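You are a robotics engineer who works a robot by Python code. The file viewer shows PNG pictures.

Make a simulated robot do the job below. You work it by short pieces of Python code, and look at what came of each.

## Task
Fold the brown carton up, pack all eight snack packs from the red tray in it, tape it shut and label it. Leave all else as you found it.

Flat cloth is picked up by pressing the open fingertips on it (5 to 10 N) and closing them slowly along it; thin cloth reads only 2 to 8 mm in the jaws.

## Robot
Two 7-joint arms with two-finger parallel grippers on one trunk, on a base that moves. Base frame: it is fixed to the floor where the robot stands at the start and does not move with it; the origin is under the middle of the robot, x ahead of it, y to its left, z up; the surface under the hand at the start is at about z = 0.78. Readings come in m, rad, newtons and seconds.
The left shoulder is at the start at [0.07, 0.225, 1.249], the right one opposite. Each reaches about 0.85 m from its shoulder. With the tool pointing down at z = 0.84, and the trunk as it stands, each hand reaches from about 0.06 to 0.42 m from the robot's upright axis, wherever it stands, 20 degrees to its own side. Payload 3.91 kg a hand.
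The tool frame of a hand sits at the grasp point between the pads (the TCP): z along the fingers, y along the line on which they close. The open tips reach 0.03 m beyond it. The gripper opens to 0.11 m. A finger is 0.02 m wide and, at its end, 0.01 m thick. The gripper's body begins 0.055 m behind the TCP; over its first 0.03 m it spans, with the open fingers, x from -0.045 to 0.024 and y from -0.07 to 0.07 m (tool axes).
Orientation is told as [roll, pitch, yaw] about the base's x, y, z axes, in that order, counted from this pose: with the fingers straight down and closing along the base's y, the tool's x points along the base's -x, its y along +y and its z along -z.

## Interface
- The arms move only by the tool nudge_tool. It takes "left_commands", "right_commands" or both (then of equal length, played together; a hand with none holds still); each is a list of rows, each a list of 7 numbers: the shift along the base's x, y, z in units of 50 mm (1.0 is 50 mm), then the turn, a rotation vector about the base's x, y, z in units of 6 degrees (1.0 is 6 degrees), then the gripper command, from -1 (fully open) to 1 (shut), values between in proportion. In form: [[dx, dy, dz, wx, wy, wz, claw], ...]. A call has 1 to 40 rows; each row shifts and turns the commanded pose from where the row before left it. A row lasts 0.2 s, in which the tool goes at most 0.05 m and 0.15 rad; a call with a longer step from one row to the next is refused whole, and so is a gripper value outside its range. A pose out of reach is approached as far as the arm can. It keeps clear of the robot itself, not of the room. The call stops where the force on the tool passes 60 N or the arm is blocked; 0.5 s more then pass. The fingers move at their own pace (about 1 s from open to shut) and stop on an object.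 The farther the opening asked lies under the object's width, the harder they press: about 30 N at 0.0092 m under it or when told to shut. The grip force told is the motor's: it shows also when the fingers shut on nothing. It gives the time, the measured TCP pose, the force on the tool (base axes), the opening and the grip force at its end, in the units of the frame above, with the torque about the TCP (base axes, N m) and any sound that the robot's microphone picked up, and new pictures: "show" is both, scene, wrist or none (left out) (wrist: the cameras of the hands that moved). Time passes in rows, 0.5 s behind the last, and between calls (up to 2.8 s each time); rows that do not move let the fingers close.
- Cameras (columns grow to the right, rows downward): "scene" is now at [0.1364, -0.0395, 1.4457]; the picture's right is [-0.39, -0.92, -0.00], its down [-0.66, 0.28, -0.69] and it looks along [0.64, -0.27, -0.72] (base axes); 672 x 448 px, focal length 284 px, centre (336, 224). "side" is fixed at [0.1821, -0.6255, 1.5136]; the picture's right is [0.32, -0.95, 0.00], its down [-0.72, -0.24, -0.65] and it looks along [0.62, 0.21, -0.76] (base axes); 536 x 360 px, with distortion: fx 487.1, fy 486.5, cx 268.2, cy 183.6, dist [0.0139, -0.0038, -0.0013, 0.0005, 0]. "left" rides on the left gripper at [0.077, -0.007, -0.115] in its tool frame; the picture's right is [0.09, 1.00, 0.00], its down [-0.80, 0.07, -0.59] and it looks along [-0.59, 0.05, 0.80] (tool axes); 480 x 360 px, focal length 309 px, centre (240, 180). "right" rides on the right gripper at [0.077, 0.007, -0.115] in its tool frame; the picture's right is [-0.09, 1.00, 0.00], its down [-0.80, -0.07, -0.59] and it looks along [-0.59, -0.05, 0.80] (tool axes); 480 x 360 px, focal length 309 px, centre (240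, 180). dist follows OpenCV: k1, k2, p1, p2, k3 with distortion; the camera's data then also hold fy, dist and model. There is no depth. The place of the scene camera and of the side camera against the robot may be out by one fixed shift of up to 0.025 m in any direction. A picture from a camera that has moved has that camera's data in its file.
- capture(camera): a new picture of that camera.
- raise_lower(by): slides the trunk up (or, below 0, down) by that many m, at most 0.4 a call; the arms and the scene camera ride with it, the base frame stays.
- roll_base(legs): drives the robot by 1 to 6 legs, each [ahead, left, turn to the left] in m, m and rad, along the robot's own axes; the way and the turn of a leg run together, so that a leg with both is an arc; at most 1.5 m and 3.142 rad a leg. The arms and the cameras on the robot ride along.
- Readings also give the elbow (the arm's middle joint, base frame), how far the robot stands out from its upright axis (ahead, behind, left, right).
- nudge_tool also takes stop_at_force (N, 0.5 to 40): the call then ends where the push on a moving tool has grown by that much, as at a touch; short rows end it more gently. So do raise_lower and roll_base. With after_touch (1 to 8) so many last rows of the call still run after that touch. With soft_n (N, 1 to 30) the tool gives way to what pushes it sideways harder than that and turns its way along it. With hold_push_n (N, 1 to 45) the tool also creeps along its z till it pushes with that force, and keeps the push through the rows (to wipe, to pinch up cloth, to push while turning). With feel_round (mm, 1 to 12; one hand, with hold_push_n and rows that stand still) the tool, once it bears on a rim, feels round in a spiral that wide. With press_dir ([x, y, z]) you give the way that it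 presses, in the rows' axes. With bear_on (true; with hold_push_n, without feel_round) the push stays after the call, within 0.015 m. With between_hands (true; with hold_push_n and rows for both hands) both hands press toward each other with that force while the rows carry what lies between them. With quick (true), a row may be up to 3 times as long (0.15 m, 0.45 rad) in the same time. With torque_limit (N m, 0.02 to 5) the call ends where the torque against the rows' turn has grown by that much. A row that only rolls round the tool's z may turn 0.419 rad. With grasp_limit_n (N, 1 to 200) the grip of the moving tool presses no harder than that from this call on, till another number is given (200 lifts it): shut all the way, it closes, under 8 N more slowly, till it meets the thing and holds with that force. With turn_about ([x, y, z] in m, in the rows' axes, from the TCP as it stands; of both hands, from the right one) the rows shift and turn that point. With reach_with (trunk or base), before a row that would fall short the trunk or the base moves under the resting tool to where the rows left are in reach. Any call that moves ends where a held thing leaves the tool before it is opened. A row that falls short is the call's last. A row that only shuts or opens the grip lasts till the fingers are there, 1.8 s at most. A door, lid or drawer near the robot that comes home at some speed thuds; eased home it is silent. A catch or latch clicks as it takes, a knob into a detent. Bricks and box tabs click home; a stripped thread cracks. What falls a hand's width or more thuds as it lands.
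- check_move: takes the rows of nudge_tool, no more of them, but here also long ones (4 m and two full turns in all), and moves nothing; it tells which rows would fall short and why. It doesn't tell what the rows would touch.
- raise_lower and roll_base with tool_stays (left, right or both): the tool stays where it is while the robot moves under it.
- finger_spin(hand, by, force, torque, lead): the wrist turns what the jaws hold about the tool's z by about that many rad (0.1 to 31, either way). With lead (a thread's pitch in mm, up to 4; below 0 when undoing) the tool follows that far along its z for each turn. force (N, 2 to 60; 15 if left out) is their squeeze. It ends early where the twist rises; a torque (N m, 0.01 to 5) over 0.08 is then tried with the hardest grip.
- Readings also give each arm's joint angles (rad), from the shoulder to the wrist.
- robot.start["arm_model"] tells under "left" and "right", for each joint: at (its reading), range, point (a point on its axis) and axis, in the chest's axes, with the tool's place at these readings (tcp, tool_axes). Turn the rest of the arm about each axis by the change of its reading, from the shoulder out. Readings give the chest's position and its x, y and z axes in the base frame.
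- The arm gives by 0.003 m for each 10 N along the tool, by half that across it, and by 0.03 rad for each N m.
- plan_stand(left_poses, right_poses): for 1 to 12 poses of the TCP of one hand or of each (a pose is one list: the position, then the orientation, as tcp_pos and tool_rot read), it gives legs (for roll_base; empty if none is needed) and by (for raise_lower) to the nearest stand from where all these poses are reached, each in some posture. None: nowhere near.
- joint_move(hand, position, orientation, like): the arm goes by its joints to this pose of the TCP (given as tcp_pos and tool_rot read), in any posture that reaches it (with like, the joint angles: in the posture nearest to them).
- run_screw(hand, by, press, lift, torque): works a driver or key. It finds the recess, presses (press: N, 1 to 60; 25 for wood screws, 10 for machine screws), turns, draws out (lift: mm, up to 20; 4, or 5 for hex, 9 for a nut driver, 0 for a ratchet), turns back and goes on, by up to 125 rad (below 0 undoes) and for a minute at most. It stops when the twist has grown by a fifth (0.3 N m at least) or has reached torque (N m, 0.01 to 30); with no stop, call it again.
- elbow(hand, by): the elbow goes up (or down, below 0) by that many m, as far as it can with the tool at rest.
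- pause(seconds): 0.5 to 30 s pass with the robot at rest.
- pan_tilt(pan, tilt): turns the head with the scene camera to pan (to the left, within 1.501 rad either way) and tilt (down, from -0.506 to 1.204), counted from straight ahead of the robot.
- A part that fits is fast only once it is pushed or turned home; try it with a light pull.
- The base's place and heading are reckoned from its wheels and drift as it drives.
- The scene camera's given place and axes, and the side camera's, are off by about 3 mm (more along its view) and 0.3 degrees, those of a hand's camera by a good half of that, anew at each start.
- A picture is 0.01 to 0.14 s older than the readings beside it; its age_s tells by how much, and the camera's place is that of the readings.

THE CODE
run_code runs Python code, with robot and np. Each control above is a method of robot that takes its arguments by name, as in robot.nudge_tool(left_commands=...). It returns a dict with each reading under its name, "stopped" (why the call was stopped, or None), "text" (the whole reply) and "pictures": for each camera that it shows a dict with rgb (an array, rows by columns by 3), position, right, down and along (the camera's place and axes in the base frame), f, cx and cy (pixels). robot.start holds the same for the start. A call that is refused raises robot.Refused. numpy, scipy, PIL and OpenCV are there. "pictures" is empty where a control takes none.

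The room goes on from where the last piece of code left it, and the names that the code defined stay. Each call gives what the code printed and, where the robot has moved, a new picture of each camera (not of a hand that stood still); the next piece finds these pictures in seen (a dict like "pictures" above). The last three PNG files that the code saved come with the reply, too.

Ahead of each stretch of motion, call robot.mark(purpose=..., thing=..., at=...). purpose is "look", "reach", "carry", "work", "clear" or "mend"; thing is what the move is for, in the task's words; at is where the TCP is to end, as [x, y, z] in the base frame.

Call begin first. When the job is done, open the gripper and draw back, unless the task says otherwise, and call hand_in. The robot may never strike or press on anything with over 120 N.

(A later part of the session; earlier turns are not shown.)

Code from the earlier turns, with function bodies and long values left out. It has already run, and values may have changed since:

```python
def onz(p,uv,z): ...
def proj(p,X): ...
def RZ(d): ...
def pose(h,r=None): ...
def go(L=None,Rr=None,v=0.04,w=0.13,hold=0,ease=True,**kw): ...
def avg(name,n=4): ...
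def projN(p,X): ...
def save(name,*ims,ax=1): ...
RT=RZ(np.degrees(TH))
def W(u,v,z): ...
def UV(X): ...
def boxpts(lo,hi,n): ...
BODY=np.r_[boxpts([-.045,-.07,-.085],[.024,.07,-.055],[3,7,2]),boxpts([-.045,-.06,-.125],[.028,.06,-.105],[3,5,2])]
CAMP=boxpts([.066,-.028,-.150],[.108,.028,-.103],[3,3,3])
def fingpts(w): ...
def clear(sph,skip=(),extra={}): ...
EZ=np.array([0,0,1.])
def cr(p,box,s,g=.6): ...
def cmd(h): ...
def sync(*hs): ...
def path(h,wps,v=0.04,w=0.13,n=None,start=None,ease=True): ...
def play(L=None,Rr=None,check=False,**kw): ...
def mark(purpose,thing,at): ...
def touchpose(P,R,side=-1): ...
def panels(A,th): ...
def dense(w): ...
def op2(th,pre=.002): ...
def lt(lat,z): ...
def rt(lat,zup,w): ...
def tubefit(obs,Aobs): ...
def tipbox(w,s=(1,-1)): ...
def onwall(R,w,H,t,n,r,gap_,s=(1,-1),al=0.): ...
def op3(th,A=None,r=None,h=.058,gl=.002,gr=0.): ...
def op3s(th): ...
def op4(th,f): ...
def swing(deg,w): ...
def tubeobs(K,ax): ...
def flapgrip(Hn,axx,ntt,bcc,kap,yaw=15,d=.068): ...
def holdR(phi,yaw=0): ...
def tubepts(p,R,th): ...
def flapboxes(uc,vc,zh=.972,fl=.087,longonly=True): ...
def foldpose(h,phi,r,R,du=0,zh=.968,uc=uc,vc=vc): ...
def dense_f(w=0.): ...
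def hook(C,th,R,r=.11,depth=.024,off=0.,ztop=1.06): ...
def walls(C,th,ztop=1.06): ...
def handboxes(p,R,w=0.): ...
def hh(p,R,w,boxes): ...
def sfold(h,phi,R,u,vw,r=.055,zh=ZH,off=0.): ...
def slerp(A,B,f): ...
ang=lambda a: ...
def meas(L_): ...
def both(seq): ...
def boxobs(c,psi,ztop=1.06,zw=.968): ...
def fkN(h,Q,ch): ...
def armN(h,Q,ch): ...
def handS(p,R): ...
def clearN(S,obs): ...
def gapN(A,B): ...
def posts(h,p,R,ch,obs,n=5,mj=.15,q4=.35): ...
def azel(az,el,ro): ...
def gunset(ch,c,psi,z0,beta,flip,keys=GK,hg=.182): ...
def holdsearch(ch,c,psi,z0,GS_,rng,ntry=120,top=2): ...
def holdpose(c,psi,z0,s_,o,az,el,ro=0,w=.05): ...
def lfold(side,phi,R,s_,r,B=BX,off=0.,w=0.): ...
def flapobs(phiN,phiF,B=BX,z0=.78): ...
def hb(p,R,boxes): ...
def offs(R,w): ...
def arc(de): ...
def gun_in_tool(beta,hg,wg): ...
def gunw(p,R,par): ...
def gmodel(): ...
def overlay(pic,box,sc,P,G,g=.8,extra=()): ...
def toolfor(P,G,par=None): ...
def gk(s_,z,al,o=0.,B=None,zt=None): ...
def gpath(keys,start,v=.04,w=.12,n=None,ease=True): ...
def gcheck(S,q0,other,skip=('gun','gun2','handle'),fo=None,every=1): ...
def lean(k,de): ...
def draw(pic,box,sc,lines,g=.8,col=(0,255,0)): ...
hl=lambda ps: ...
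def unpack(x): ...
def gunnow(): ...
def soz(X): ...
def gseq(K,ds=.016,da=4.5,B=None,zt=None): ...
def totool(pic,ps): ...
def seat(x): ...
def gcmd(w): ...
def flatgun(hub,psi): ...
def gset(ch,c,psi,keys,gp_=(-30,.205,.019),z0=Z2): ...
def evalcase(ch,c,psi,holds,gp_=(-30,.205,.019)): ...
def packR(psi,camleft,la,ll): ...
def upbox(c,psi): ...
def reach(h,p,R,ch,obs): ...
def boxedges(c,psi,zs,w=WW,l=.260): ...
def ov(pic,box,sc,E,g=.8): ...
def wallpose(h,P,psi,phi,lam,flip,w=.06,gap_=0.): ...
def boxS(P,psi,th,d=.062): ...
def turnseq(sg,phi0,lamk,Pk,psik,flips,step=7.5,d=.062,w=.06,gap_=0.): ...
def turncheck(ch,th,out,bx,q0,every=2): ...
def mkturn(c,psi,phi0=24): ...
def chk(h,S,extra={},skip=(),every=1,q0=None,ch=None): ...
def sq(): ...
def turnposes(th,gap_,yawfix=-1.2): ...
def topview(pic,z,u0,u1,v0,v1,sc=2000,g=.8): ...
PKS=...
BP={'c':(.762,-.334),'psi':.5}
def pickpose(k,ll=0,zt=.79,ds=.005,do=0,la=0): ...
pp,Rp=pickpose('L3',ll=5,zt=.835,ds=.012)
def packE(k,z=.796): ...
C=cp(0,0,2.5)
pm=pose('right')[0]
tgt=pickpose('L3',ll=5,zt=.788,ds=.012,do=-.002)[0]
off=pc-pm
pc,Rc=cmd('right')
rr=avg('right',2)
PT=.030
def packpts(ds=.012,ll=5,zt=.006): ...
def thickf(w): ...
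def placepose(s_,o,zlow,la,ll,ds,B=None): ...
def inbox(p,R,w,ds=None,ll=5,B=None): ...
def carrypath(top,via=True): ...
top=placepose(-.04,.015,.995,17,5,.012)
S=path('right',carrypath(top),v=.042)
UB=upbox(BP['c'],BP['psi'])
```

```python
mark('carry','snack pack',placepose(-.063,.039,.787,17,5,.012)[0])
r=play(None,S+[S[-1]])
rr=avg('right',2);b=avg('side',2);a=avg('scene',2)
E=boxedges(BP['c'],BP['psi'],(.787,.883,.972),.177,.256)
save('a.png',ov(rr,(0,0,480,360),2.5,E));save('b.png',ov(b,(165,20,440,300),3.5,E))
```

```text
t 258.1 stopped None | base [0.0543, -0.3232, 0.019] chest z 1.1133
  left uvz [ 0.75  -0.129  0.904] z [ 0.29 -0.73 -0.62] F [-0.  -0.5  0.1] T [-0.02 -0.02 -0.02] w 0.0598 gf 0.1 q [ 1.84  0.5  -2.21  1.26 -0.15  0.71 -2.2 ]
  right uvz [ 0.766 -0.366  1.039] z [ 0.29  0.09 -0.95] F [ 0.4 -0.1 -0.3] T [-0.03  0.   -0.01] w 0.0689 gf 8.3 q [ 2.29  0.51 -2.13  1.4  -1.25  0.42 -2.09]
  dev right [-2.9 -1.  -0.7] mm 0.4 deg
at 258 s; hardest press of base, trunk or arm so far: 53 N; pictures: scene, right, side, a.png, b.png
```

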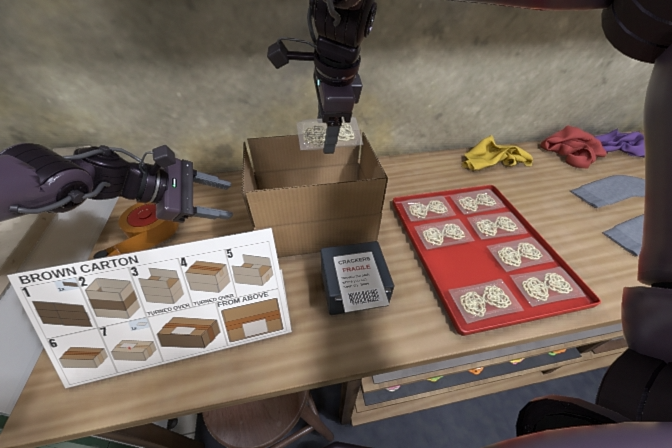

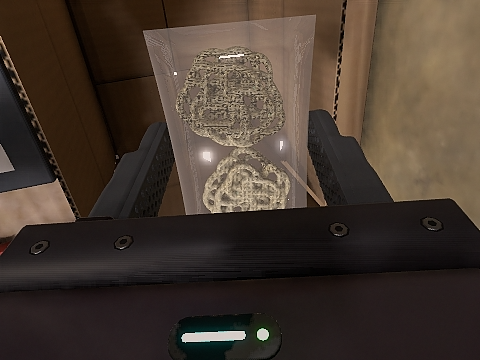

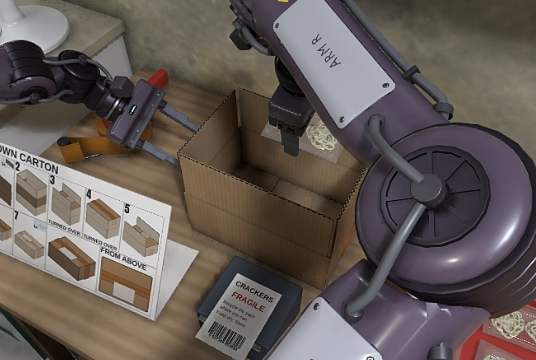

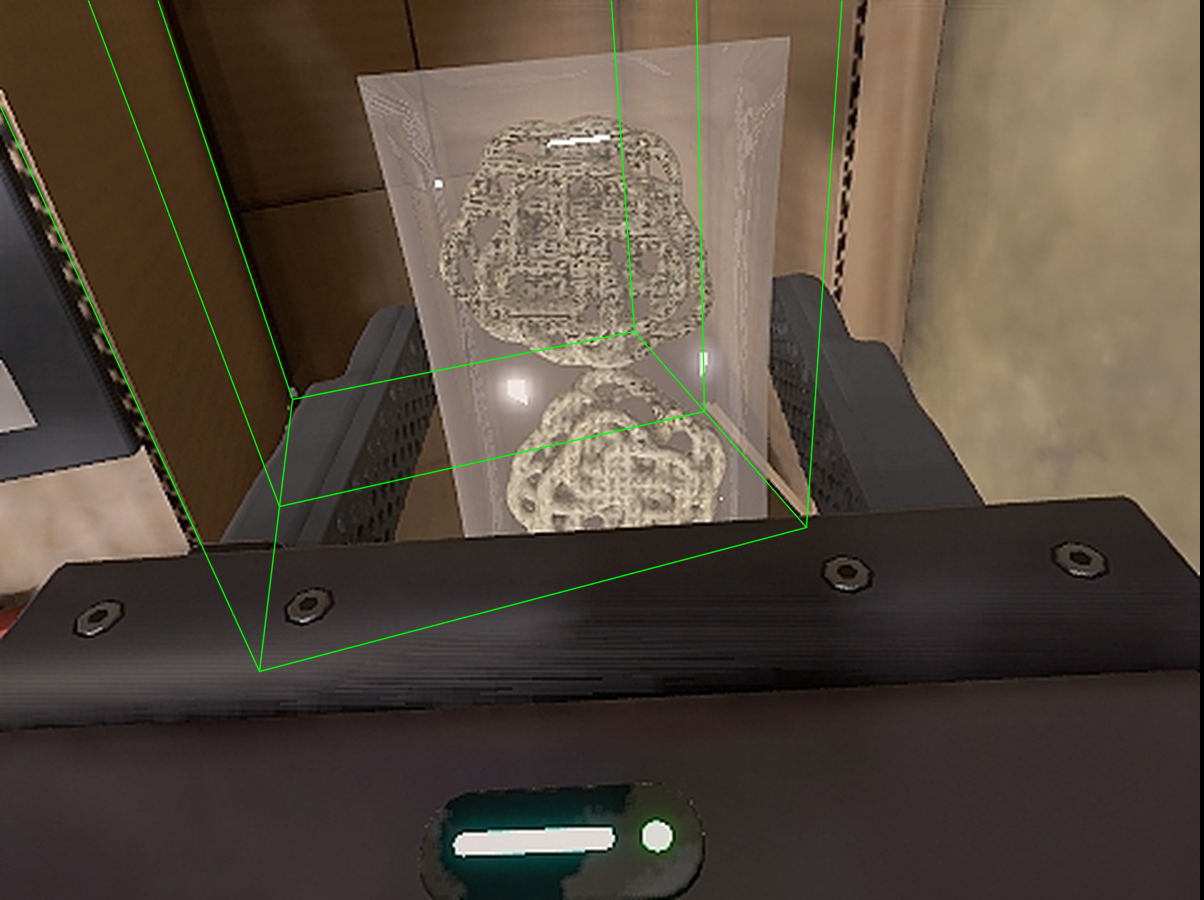

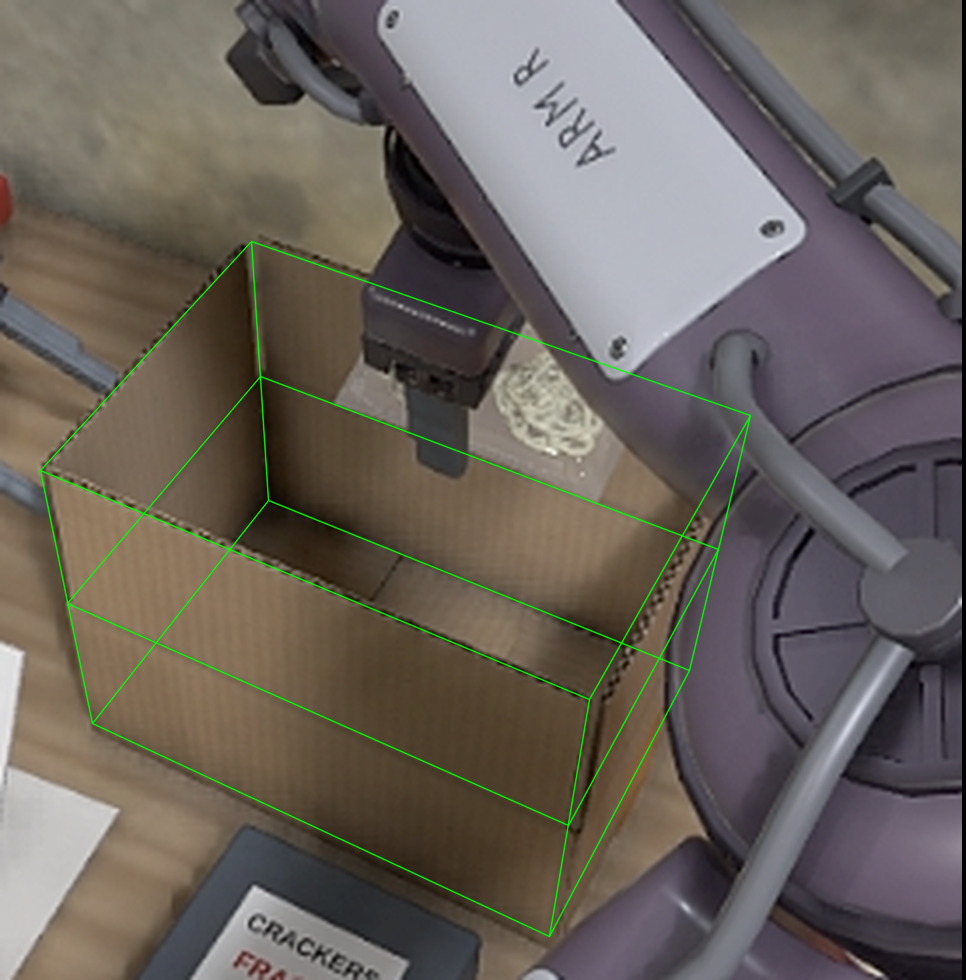

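```python
BP={'c':(.765,-.334),'psi':.5}
def descend(s_,o,zf,la,ll,ds,s0=None):
    sg=np.sign(o);s0=s_*.78 if s0 is None else s0
    K=[(.93,s0,sg*.024),(zf+.075,s0,sg*.026),(zf+.04,(s0+s_)/2,sg*.030),(zf+.014,s_*.97,o-sg*.002)]
    S=path('right',[(*placepose(a_,b_,z,la,ll,ds),0.) for z,a_,b_ in K],v=.032)
    for x in S: print(UV(x[0]),inbox(x[0],x[1],.07,ds,ll))
    r=play(None,S)
    return go(Rr=[(*placepose(s_,o,zf+.004,la,ll,ds),0.),(*placepose(s_,o,zf-.008,la,ll,ds),0.)],v=.004,ease=False,stop_at_force=1.5)
r=descend(-.063,.039,.787,17,5,.012)
p,R=pose('right');print('lowest',(packpts()@R.T+p)[:,2].min())
rr=avg('right',2);save('a.png',cr(rr,(0,0,480,300),2.5,.6))
```

```text
[ 0.771 -0.366  1.026] None
[ 0.776 -0.37   0.998] [0.033 0.05  0.113 0.021]
[ 0.781 -0.374  0.971] [0.019 0.05  0.116 0.018]
[ 0.782 -0.374  0.942] [0.018 0.021 0.116 0.018]
[ 0.782 -0.374  0.914] [0.017 0.013 0.116 0.018]
[ 0.785 -0.378  0.886] [0.015 0.015 0.12  0.014]
[ 0.79  -0.383  0.859] [0.01  0.018 0.078 0.008]
[ 0.794 -0.385  0.846] [0.006 0.021 0.08  0.006]
t 260.1 stopped None | base [0.0543, -0.3233, 0.019] chest z 1.1131
  left uvz [ 0.75  -0.129  0.904] z [ 0.29 -0.73 -0.62] F [-0.4  0.3 -0.6] T [-0.04 -0.04  0.01] w 0.0598 gf 0.1 q [ 1.84  0.51 -2.21  1.27 -0.15  0.71 -2.2 ]
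  right uvz [ 0.79  -0.384  0.844] z [ 0.28  0.09 -0.95] F [-0.1  0.6 -0.4] T [-0.    0.01  0.01] w 0.0689 gf 7.3 q [ 1.91  0.58 -2.17  1.4  -0.96  0.14 -2.1 ]
  dev right [-3.6  1.2 -1.5] mm 0.5 deg
t 261.9 stopped stopped in row 6 (right hand): the force on the tool changed by as much as was asked; the commanded pose now lies on the row's line, as far along as the tool got | base [0.0542, -0.3234, 0.019] chest z 1.1135
  left uvz [ 0.748 -0.13   0.904] z [ 0.28 -0.73 -0.62] F [ 0.  -0.1  0.2] T [ 0.01  0.   -0.01] w 0.0598 gf 0.1 q [ 1.84  0.5  -2.21  1.27 -0.15  0.71 -2.2 ]
  right uvz [ 0.795 -0.39   0.829] z [ 0.29  0.09 -0.95] F [-0.6  0.2 -0.1] T [ 0.   -0.02 -0.04] w 0.0689 gf 7.7 q [ 1.88  0.58 -2.18  1.37 -0.93  0.12 -2.11]
  dev right [-0.7 -2.3  5.8] mm 0.3 deg
lowest 0.7845501371263818
at 262 s; hardest press of base, trunk or arm so far: 53 N; pictures: scene, right, side, a.png
```

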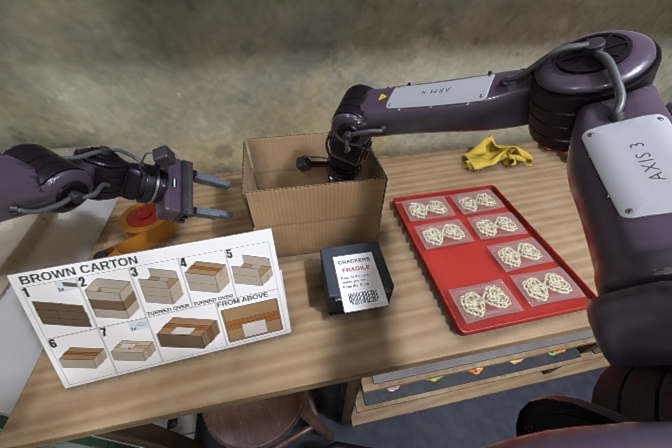

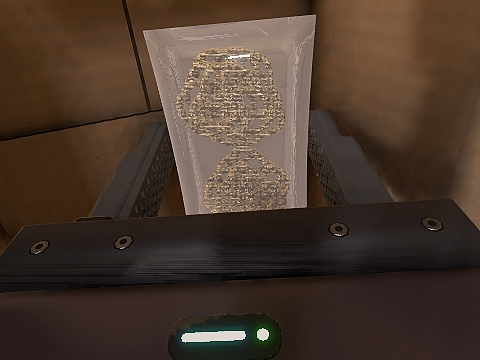

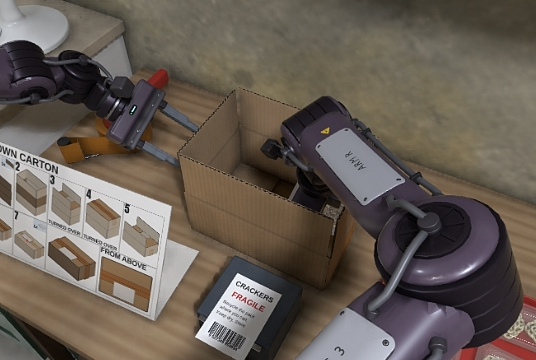

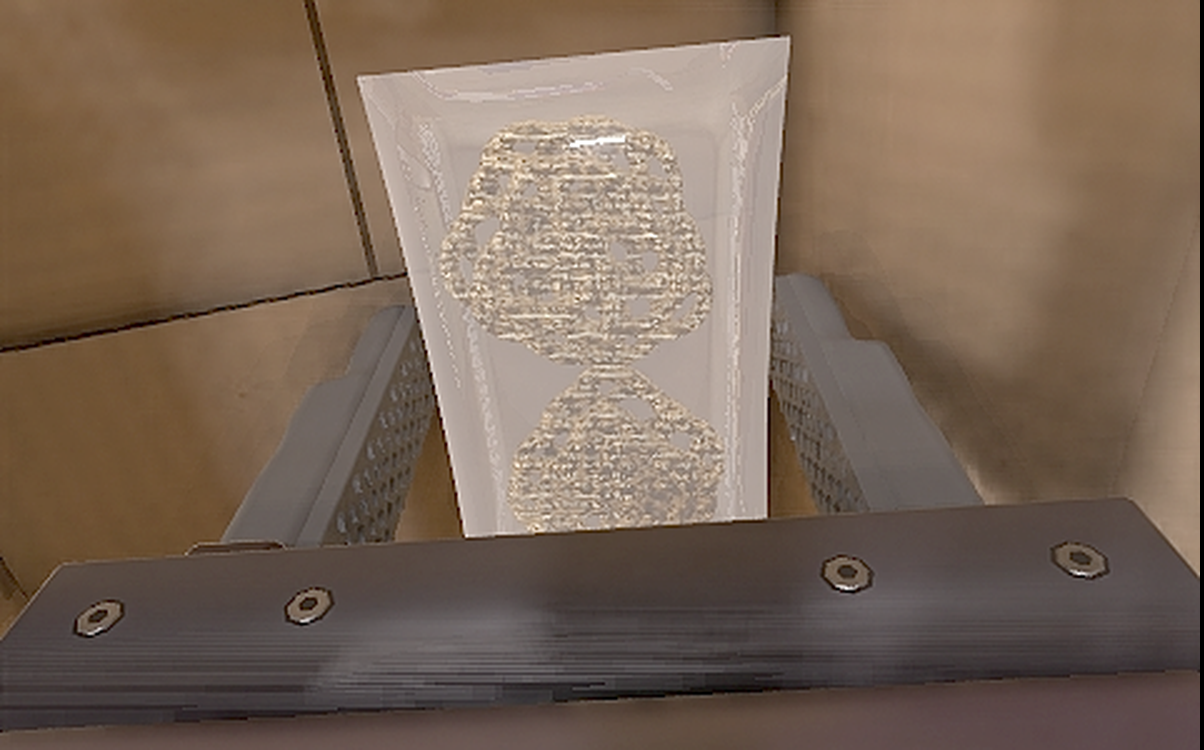

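```python
sync('right');p,R=cmd('right')
mark('clear','snack pack',p+W(0,0,.012))
g=gcmd(.077)
r=play(None,[(p,R,g),(p+W(-.001,0,.006),R,g),(p+W(-.002,0,.012),R,g)])
rr=avg('right',2);save('a.png',cr(rr,(0,0,480,300),2.5,.6))
```

```text
t 263.1 stopped None | base [0.0542, -0.3233, 0.019] chest z 1.1135
  left uvz [ 0.749 -0.128  0.902] z [ 0.28 -0.73 -0.62] F [0.3 0.7 0.5] T [-0.03  0.01 -0.04] w 0.0598 gf 0.0 q [ 1.84  0.51 -2.21  1.27 -0.15  0.71 -2.2 ]
  right uvz [ 0.793 -0.39   0.843] z [ 0.29  0.09 -0.95] F [ 0.3  0.1 -0.4] T [-0.02 -0.01  0.03] w 0.077 gf 0.0 q [ 1.9   0.59 -2.17  1.39 -0.95  0.13 -2.12]
  dev right [0.1 0.  1.2] mm 0.1 deg
at 263 s; hardest press of base, trunk or arm so far: 53 N; pictures: scene, right, side, a.png
```

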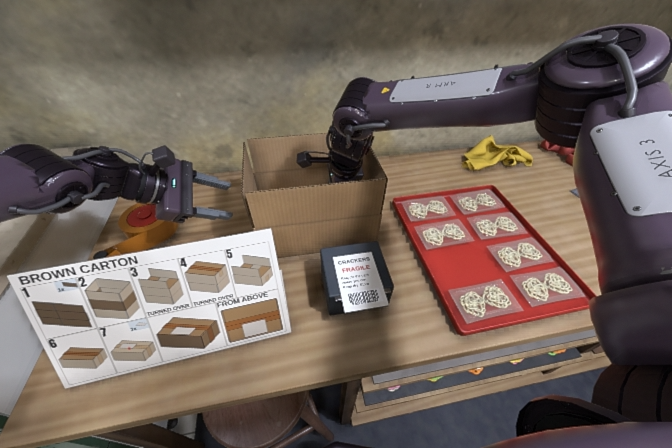

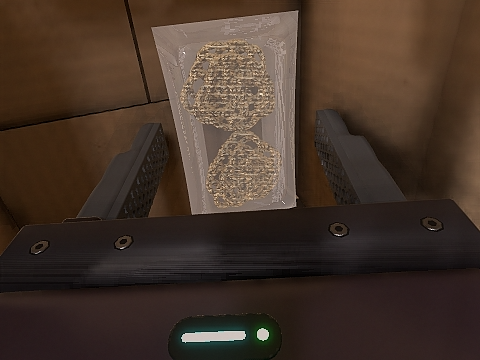

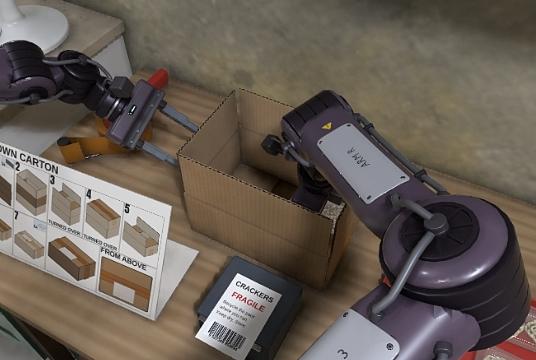

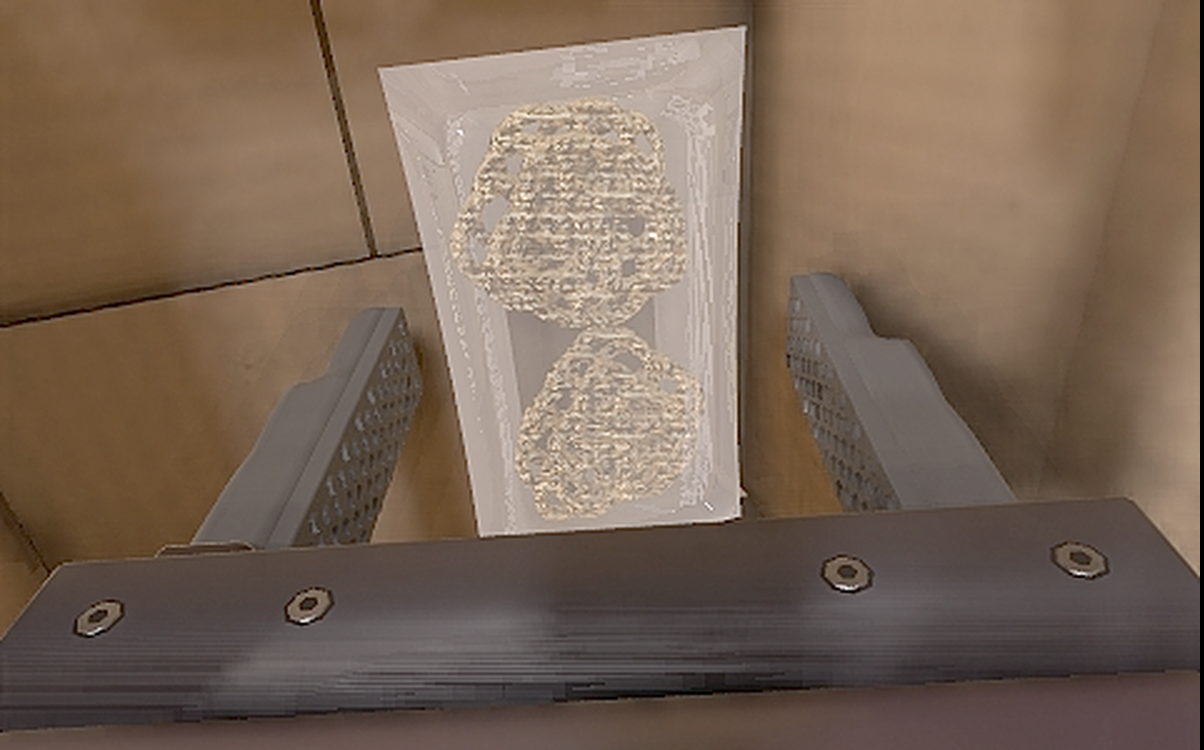

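```python
from scipy.optimize import least_squares
def fitrect(pic,px,wd=.0705,ln=.1195):
    """flat rectangle from its corners: near-left, far-left, far-right, near-right"""
    def pts(x):
        M=RT@RZ(x[3]);return [W(*x[:3])+sx*wd/2*M[:,0]+sy*ln/2*M[:,1] for sx,sy in((-1,1),(1,1),(1,-1),(-1,-1))]
    f=lambda x:np.concatenate([proj(pic,X)-np.array(q) for X,q in zip(pts(x),px) if q is not None])
    s_=least_squares(f,[*UV(onz(pic,px[0],.8))[:2]+[.035,-.06],.8,0]);return s_.x.round(4),np.abs(s_.fun).max().round(1)
print(fitrect(rr,[C(378,69),C(746,26),C(741,518),None]))
print('far wall foot',UV(onz(rr,C(755,10),.7835)),UV(onz(rr,C(745,495),.787)),'seam',UV(onz(rr,C(316,0),.7835)),UV(onz(rr,C(371,255),.7835)),'near wall foot',UV(onz(rr,C(0,495),.787)),'flap edge',UV(onz(rr,C(0,327),.787)),UV(onz(rr,C(420,250),.787)))
```

```text
(array([ 0.806, -0.393,  0.804,  0.394]), np.float64(0.6))
far wall foot [ 0.854 -0.331  0.783] [ 0.851 -0.457  0.787] seam [ 0.763 -0.322  0.783] [ 0.762 -0.37   0.783] near wall foot [ 0.673 -0.408  0.787] flap edge [ 0.689 -0.372  0.787] [ 0.772 -0.37   0.787]
at 263 s; hardest press of base, trunk or arm so far: 53 N; pictures: none, as the robot has not moved
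```

```python
BP={'c':(.7645,-.333),'psi':.4}
def tippose(s_,o,z,la,ll,B=None):
    B=B or BP;M=RT@RZ(B['psi']);R=packR(B['psi'],True,la,ll)
    return W(*B['c'],z)+s_*M[:,1]+o*M[:,0]-.03*R[:,2],R
def tipnow(B=None):
    B=B or BP;p,R=cmd('right');X=(p+.03*R[:,2]-W(*B['c'],0))@(RT@RZ(B['psi']));return X[1],X[0],X[2]
def exitpath(s_,sg,z,la,ll,nxt,w,w0):
    pp,Rp=nxt;u,v,_=UV(pp);T=tippose(s_*.8,sg*.02,.975,la*.9,ll)
    K=[(*tippose(s_*.9,sg*.03,z+.035,la,ll),w0),(*tippose(s_*.85,sg*.025,z+.10,la,ll),w0),(*T,w0)]
    K+=[(T[0]+W(0,-.03,.035),slerp(T[1],Rp,.15),w0),(W(.75+(u-.75)*.3,-.52,1.045),slerp(T[1],Rp,.5),w),(W(.75+(u-.75)*.75,min(-.585,-.52+(v+.52)*.7),.98),slerp(T[1],Rp,.85),w),(pp+W(0,0,.035),Rp,w),(pp,Rp,w)]
    return K
s_,o_,z_=tipnow();print(s_,o_,z_)
pu=tippose(s_,.8095-.7645,z_,20,5)
mark('work','snack pack',pu[0])
r=play(None,path('right',[(*pu,.061)],n=3,ease=False))
nxt=pickpose('L2',5,.835,.012,-.005)
S=path('right',exitpath(s_,1,z_,18,5,nxt,.085,.061),v=.04)
for x in S: print(UV(x[0]),inbox(x[0],x[1],.061) if UV(x[0])[1]>-.46 else '',clear(np.c_[np.r_[fingpts(.085),BODY,CAMP]@x[1].T+x[0],np.zeros(56+len(BODY)+len(CAMP))],('tray','table'),UB))
rr=avg('right',2);save('a.png',cr(rr,(0,0,480,300),2.5,.6))
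```

```text
-0.05412094751084628 0.03692114695351876 0.8128483010580343
t 264.3 stopped None | base [0.0542, -0.3233, 0.019] chest z 1.1135
  left uvz [ 0.749 -0.128  0.902] z [ 0.28 -0.73 -0.62] F [ 0.3 -0.3  0.1] T [-0.03  0.03  0.02] w 0.0598 gf 0.0 q [ 1.84  0.51 -2.21  1.27 -0.15  0.71 -2.2 ]
  right uvz [ 0.8   -0.39   0.842] z [ 0.34  0.09 -0.94] F [-0.9 -0.1 -0.2] T [-0.03 -0.02  0.02] w 0.0651 gf 0.0 q [ 1.9   0.59 -2.18  1.4  -0.92  0.07 -2.11]
  dev right [ 0.5 -0.1  0.8] mm 0.2 deg
[ 0.793 -0.387  0.858] [0.01  0.017 0.082 0.017] (-0.002, 'far')
[ 0.784 -0.383  0.894] [0.017 0.014 0.158 0.022] (0.006, 'far')
[ 0.781 -0.382  0.931] [0.022 0.02  0.157 0.028] (0.009, 'far')
[ 0.779 -0.38   0.968] [0.025 0.049 0.162 0.067] (0.012, 'far')
[ 0.776 -0.38   1.005] [0.097 0.067 0.162 0.072] (0.024, 'far')
[ 0.776 -0.405  1.034] None (0.047, 'far')
[ 0.763 -0.437  1.04 ] None (0.034, 'rightw')
[ 0.747 -0.47   1.042]  (0.035, 'rightw')
[ 0.731 -0.504  1.044]  (0.047, 'near')
[ 0.716 -0.533  1.033]  (0.064, 'rightw')
[ 0.701 -0.558  1.009]  (0.08, 'rightw')
[ 0.686 -0.583  0.985]  (0.103, 'rightw')
[ 0.676 -0.598  0.953]  (0.1, 'near')
[ 0.666 -0.61   0.919]  (0.077, 'near')
[ 0.661 -0.617  0.884]  (0.059, 'rightw')
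[ 0.661 -0.617  0.865]  (0.053, 'rightw')
at 264 s; hardest press of base, trunk or arm so far: 53 N; pictures: scene, right, side, a.png
```

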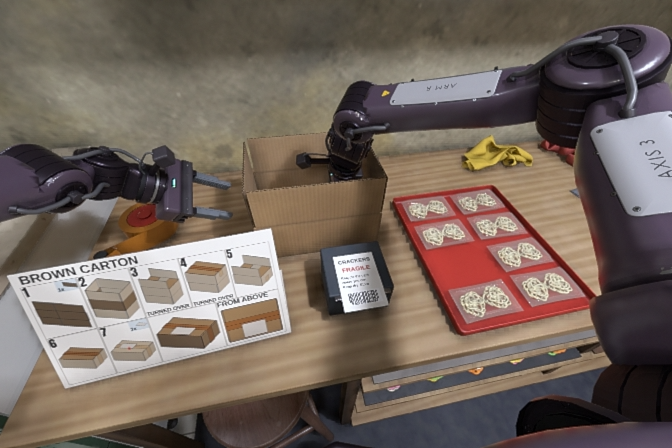

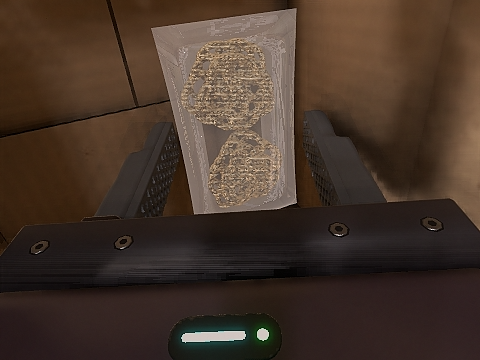

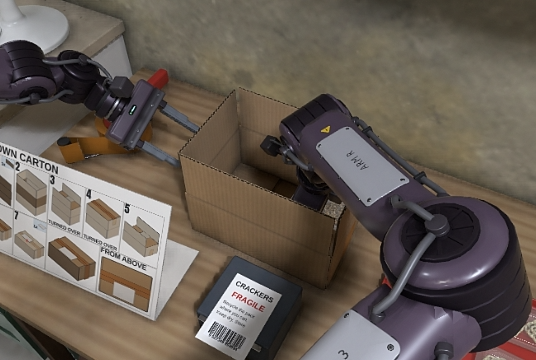

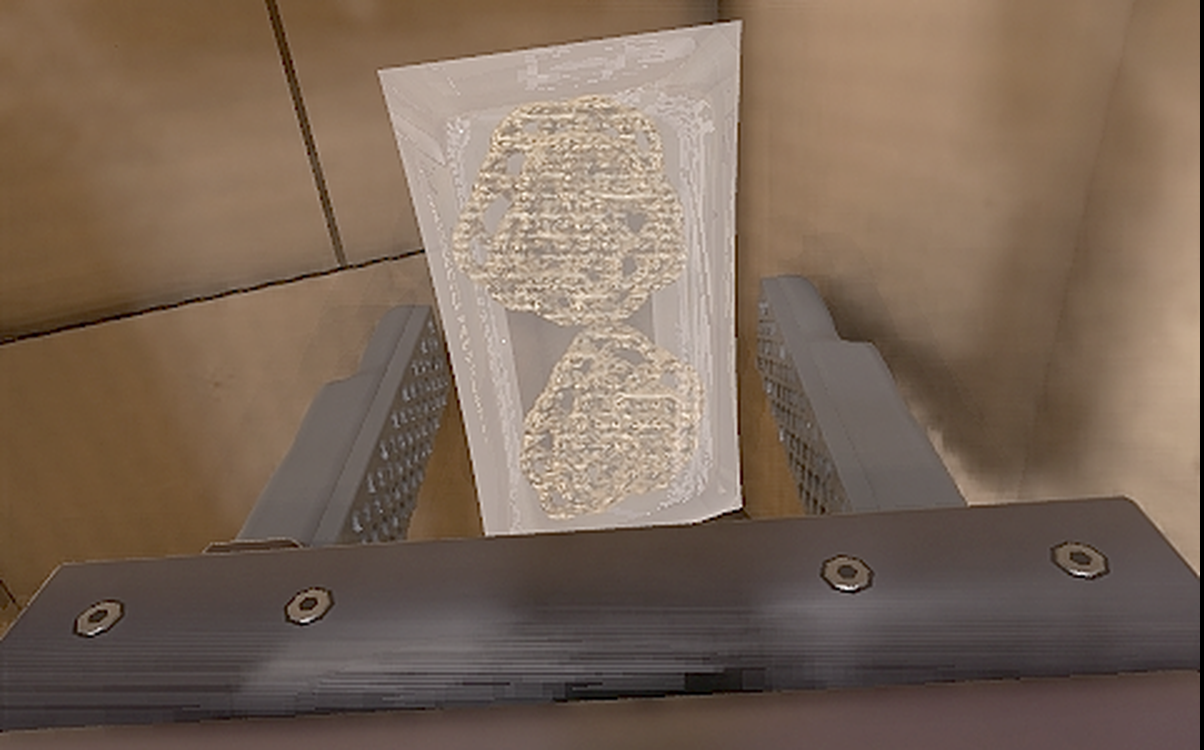

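```python
print(fitrect(rr,[C(378,70),C(741,20),C(742,507),None]))
mark('reach','snack pack',pickpose('L2',5,.788,.012,-.005)[0])
r=play(None,S+[S[-1]])
from scipy.ndimage import map_coordinates,gaussian_filter
def findpack(pic,k,z=.80,rng_=.008):
    im=pic['rgb'].astype(float);f=gaussian_filter(np.log((im[...,1]+im[...,2]+12)/(2*im[...,0]+12)),.7)
    u,v,ps=PKS[k];t=np.linspace(-1,1,25)
    def score(du,dv,dp,edges):
        M=RT@RZ(ps+dp);c=W(u+du,v+dv,z);tot=0
        for n_,half,tv,tl in edges:
            nv=M[:,0]*n_[0]+M[:,1]*n_[1];X=c+nv*half+np.outer(t*tl,M[:,tv])
            xi,yi=projN(pic,X-.0012*nv);xo,yo=projN(pic,X+.0012*nv)
            ok=(yi<200)&(yo<200)&(yi>1)&(yo>1)&((yi<105)|((xi>175)&(xi<300)))
            if ok.any(): tot+=np.clip(map_coordinates(f,[yi[ok],xi[ok]],order=1)-map_coordinates(f,[yo[ok],xo[ok]],order=1),-.1,.5).sum()
        return tot
    EL=[((1,0),.0355,1,.057),((-1,0),.0355,1,.057)];ES=[((0,1),.0597,0,.033)]
    b_=max(((score(du,0,dp,EL),du,dp) for du in np.arange(-rng_,rng_+1e-6,.0005) for dp in np.arange(-4,4.1,.5)))
    dv=max((score(b_[1],dv,b_[2],ES),dv) for dv in np.arange(-.012,.0121,.0005))[1]
    PKS[k]=(u+b_[1],v+dv,ps+b_[2]);print(k,'shift',round(b_[1],4),round(dv,4),b_[2],'score',round(b_[0],1));return PKS[k]
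rr=avg('right',3);findpack(rr,'L2')
save('a.png',ov(rr,(0,0,480,300),2.5,[packE(k,.80) for k in('L1','L2')]))
```

```text
(array([ 0.816, -0.393,  0.802,  1.165]), np.float64(0.6))
t 268.2 stopped None | base [0.0542, -0.3233, 0.019] chest z 1.1114
  left uvz [ 0.749 -0.128  0.903] z [ 0.29 -0.73 -0.62] F [-0.6  0.6  0. ] T [ 0.    0.03 -0.01] w 0.0598 gf 0.1 q [ 1.85  0.51 -2.21  1.27 -0.15  0.71 -2.2 ]
  right uvz [ 0.661 -0.616  0.865] z [-0.    0.08 -1.  ] F [-0.   1.2  0. ] T [-0.02  0.02  0.02] w 0.085 gf 0.1 q [ 2.29  1.19 -2.43  1.67 -1.3   0.3  -2.58]
  dev right [ 0.4  1.6 -0.4] mm 0.2 deg
L2 shift -0.0015 0.001 -0.5 score 18.6
at 268 s; hardest press of base, trunk or arm so far: 53 N; pictures: scene, right, side, a.png
```

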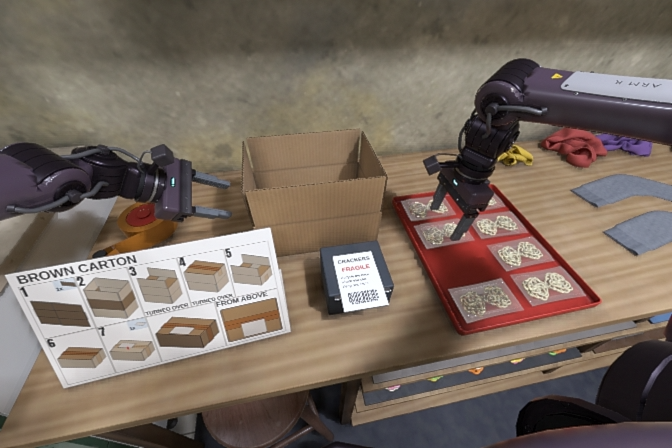

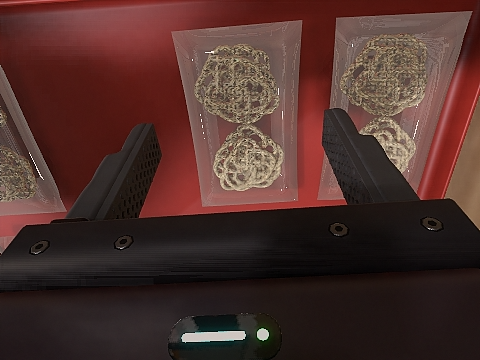

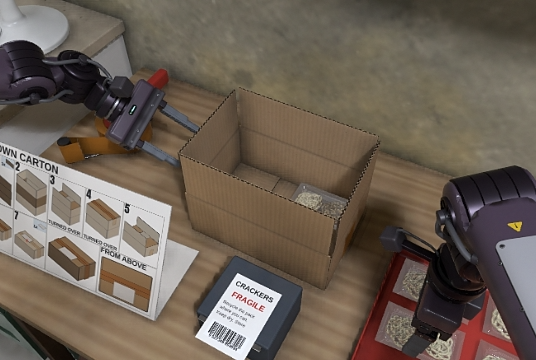

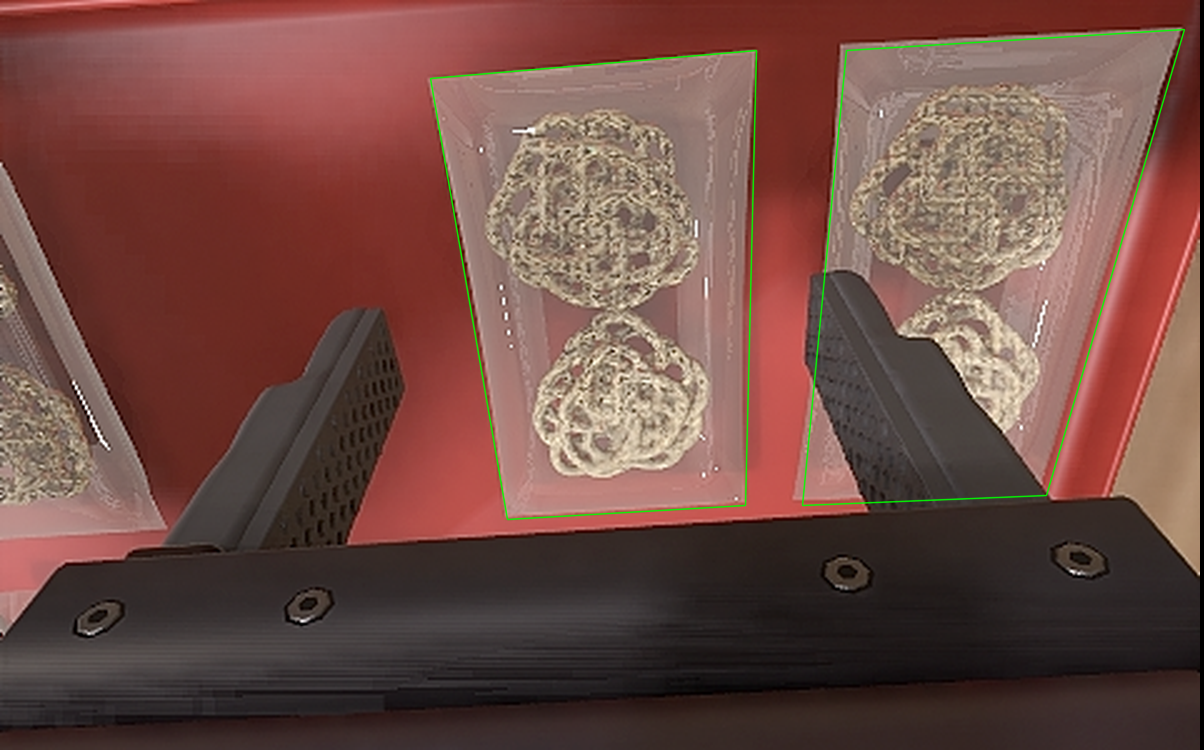

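```python
def pick(k,ll,ds,do,w):
    pc,Rc=cmd('right');off=pc-pose('right')[0];off-=EZ*off[2]
    t,R=pickpose(k,ll,.789,ds,do)
    r=go(Rr=[(t+off*.6+W(0,0,.033),R,w),(t+off*.6,R,w)],v=.005,ease=False,stop_at_force=3)
    if r['stopped']: print('TOUCHED');return False
    pc,Rc=cmd('right');r=play(None,[(pc,Rc,1.0)],grasp_limit_n=8)
    return .064<r['right_grip_width']<.073
def downK(s_,o,zf,la,ll,ds,s0=None):
    sg=np.sign(o);s0=s_*.78 if s0 is None else s0
    K=[(.995,s0*.85,.008,.2),(.93,s0,.012,.4),(zf+.075,s0,.020,.68),(zf+.04,(s0+s_)/2,.029,.9),(zf+.014,s_*.97,abs(o)-.002,1)] if sg<0 else [(.995,s0*.85,.015,1),(.93,s0,.024,1),(zf+.075,s0,.026,1),(zf+.04,(s0+s_)/2,.030,1),(zf+.014,s_*.97,abs(o)-.002,1)]
    return [(*placepose(a_,sg*b_,z,la*f_,ll,ds),0.) for z,a_,b_,f_ in K]
def planplace(s_,o,zf,la,ll,ds,s0=None):
    K=downK(s_,o,zf,la,ll,ds,s0);S1_=path('right',carrypath(K[0][:2]),v=.042);S2_=path('right',K[1:],v=.032,start=S1_[-1])
    print('carry clearance',min(clear(np.c_[np.r_[packpts(ds,ll),BODY,CAMP]@x[1].T+x[0],np.zeros(8+len(BODY)+len(CAMP))],('tray','table'),upbox(BP['c'],BP['psi'])) for x in S1_))
    for x in S2_: print(UV(x[0]),inbox(x[0],x[1],.07,ds,ll))
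    play(None,S1_+S2_+[(*placepose(s_,o,zf,la,ll,ds),1.)],check=True);return S1_,S2_
ok=pick('L2',5,.012,-.004,.085);print(ok)
if ok: SA,SB=planplace(-.062,-.036,.796,-17,5,.012)
```

```text
t 270.8 stopped None | base [0.0542, -0.3234, 0.019] chest z 1.1106
  left uvz [ 0.749 -0.128  0.903] z [ 0.29 -0.73 -0.62] F [-0.5  0.  -0.6] T [ 0.03 -0.02  0.  ] w 0.0598 gf 0.1 q [ 1.84  0.51 -2.21  1.27 -0.15  0.71 -2.2 ]
  right uvz [ 0.662 -0.616  0.818] z [-0.    0.09 -1.  ] F [ 0.6 -0.5  0.5] T [-0.01 -0.02 -0.02] w 0.085 gf 0.1 q [ 2.08  1.22 -2.3   1.64 -1.24  0.22 -2.59]
  dev right [ 1.2  1.6 -0.8] mm 0.2 deg
t 272.6 stopped None | base [0.0542, -0.3233, 0.019] chest z 1.1106
  left uvz [ 0.749 -0.128  0.903] z [ 0.29 -0.73 -0.62] F [ 0.2  0.2 -0.1] T [0.03 0.01 0.  ] w 0.0598 gf 0.0 q [ 1.84  0.51 -2.21  1.27 -0.15  0.71 -2.2 ]
  right uvz [ 0.662 -0.616  0.818] z [-0.    0.08 -1.  ] F [ 0.2 -0.1  0.1] T [-0.03 -0.03  0.  ] w 0.0692 gf 6.3 q [ 2.07  1.22 -2.3   1.64 -1.24  0.22 -2.58]
  dev right [ 1.7  1.6 -0.6] mm 0.3 deg
True
carry clearance (0.034, 'rightw')
[ 0.758 -0.366  1.018] None
[ 0.757 -0.37   0.988] [0.043 0.031 0.113 0.021]
[ 0.755 -0.372  0.958] [0.041 0.024 0.115 0.019]
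[ 0.752 -0.372  0.928] [0.021 0.021 0.115 0.019]
[ 0.748 -0.375  0.898] [0.017 0.014 0.118 0.016]
[ 0.742 -0.381  0.869] [0.018 0.011 0.076 0.01 ]
[ 0.74  -0.384  0.855] [0.018 0.009 0.079 0.007]
every row is in reach
at 273 s; hardest press of base, trunk or arm so far: 53 N; pictures: scene, right, side
```

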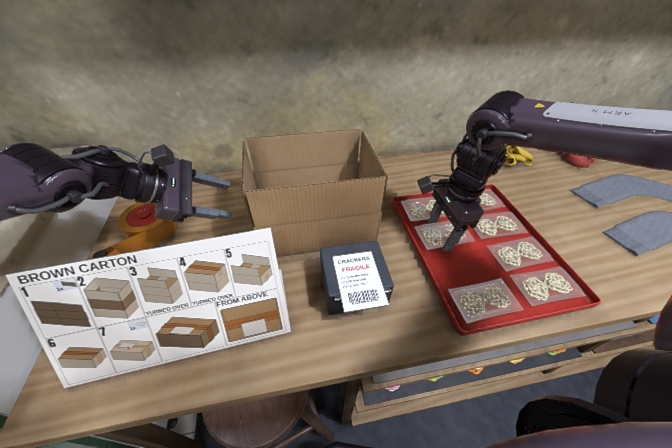

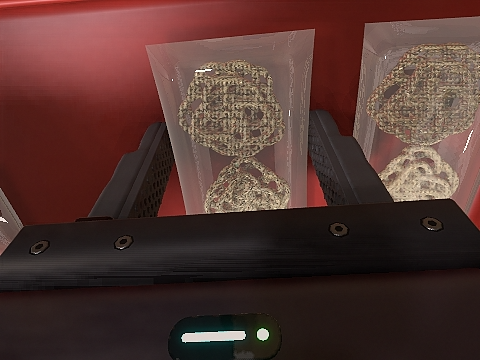

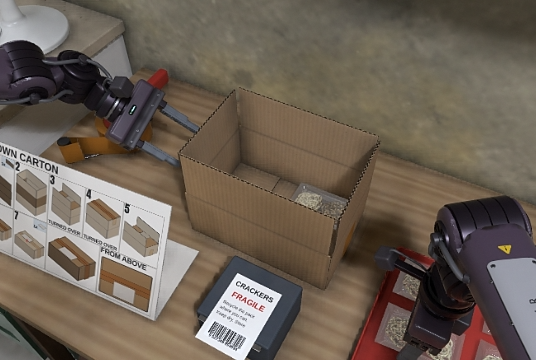

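```python
def place(SA,SB,s_,o,zf,la,ll,ds,under=0.):
    mark('carry','snack pack',placepose(s_,o,zf,la,ll,ds)[0])
    r=play(None,SA+SB)
    if r['stopped']: return r
    r=go(Rr=[(*placepose(s_,o,zf+.004,la,ll,ds),0.),(*placepose(s_,o,zf-under,la,ll,ds),0.)],v=.004,ease=False,stop_at_force=1.8)
    p,R=pose('right');print('lowest',(packpts(ds,ll)@R.T+p)[:,2].min().round(4));return r
r=place(SA,SB,-.062,-.036,.795,-17,5,.012)
rr=avg('right',2);save('a.png',cr(rr,(0,0,480,300),2.5,.6))
```

```text
t 276.9 stopped None | base [0.0543, -0.3233, 0.019] chest z 1.115
  left uvz [ 0.749 -0.128  0.902] z [ 0.28 -0.73 -0.62] F [-0.7 -0.3  0.5] T [ 0.02  0.01 -0.02] w 0.0598 gf 0.0 q [ 1.84  0.51 -2.21  1.27 -0.15  0.71 -2.2 ]
  right uvz [ 0.742 -0.384  0.855] z [-0.29  0.08 -0.95] F [-0.8 -0.7 -0.5] T [ 0.01  0.03 -0.01] w 0.0692 gf 6.5 q [ 1.88  0.23 -2.44  0.91 -1.25  0.99 -2.33]
  dev right [2.6 0.1 0.3] mm 0.2 deg
t 278.6 stopped None | base [0.0542, -0.3234, 0.019] chest z 1.1144
  left uvz [ 0.749 -0.128  0.902] z [ 0.29 -0.73 -0.62] F [0.1 0.3 0.5] T [ 0.01  0.   -0.01] w 0.0598 gf 0.0 q [ 1.84  0.51 -2.21  1.27 -0.15  0.71 -2.2 ]
  right uvz [ 0.739 -0.384  0.84 ] z [-0.29  0.08 -0.95] F [ 0.9 -0.1  1.1] T [0.01 0.   0.02] w 0.0692 gf 6.3 q [ 1.86  0.25 -2.42  0.92 -1.22  0.96 -2.31]
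  dev right [1.8 1.3 0.1] mm 0.2 deg
lowest 0.795
at 279 s; hardest press of base, trunk or arm so far: 53 N; pictures: scene, right, side, a.png
```

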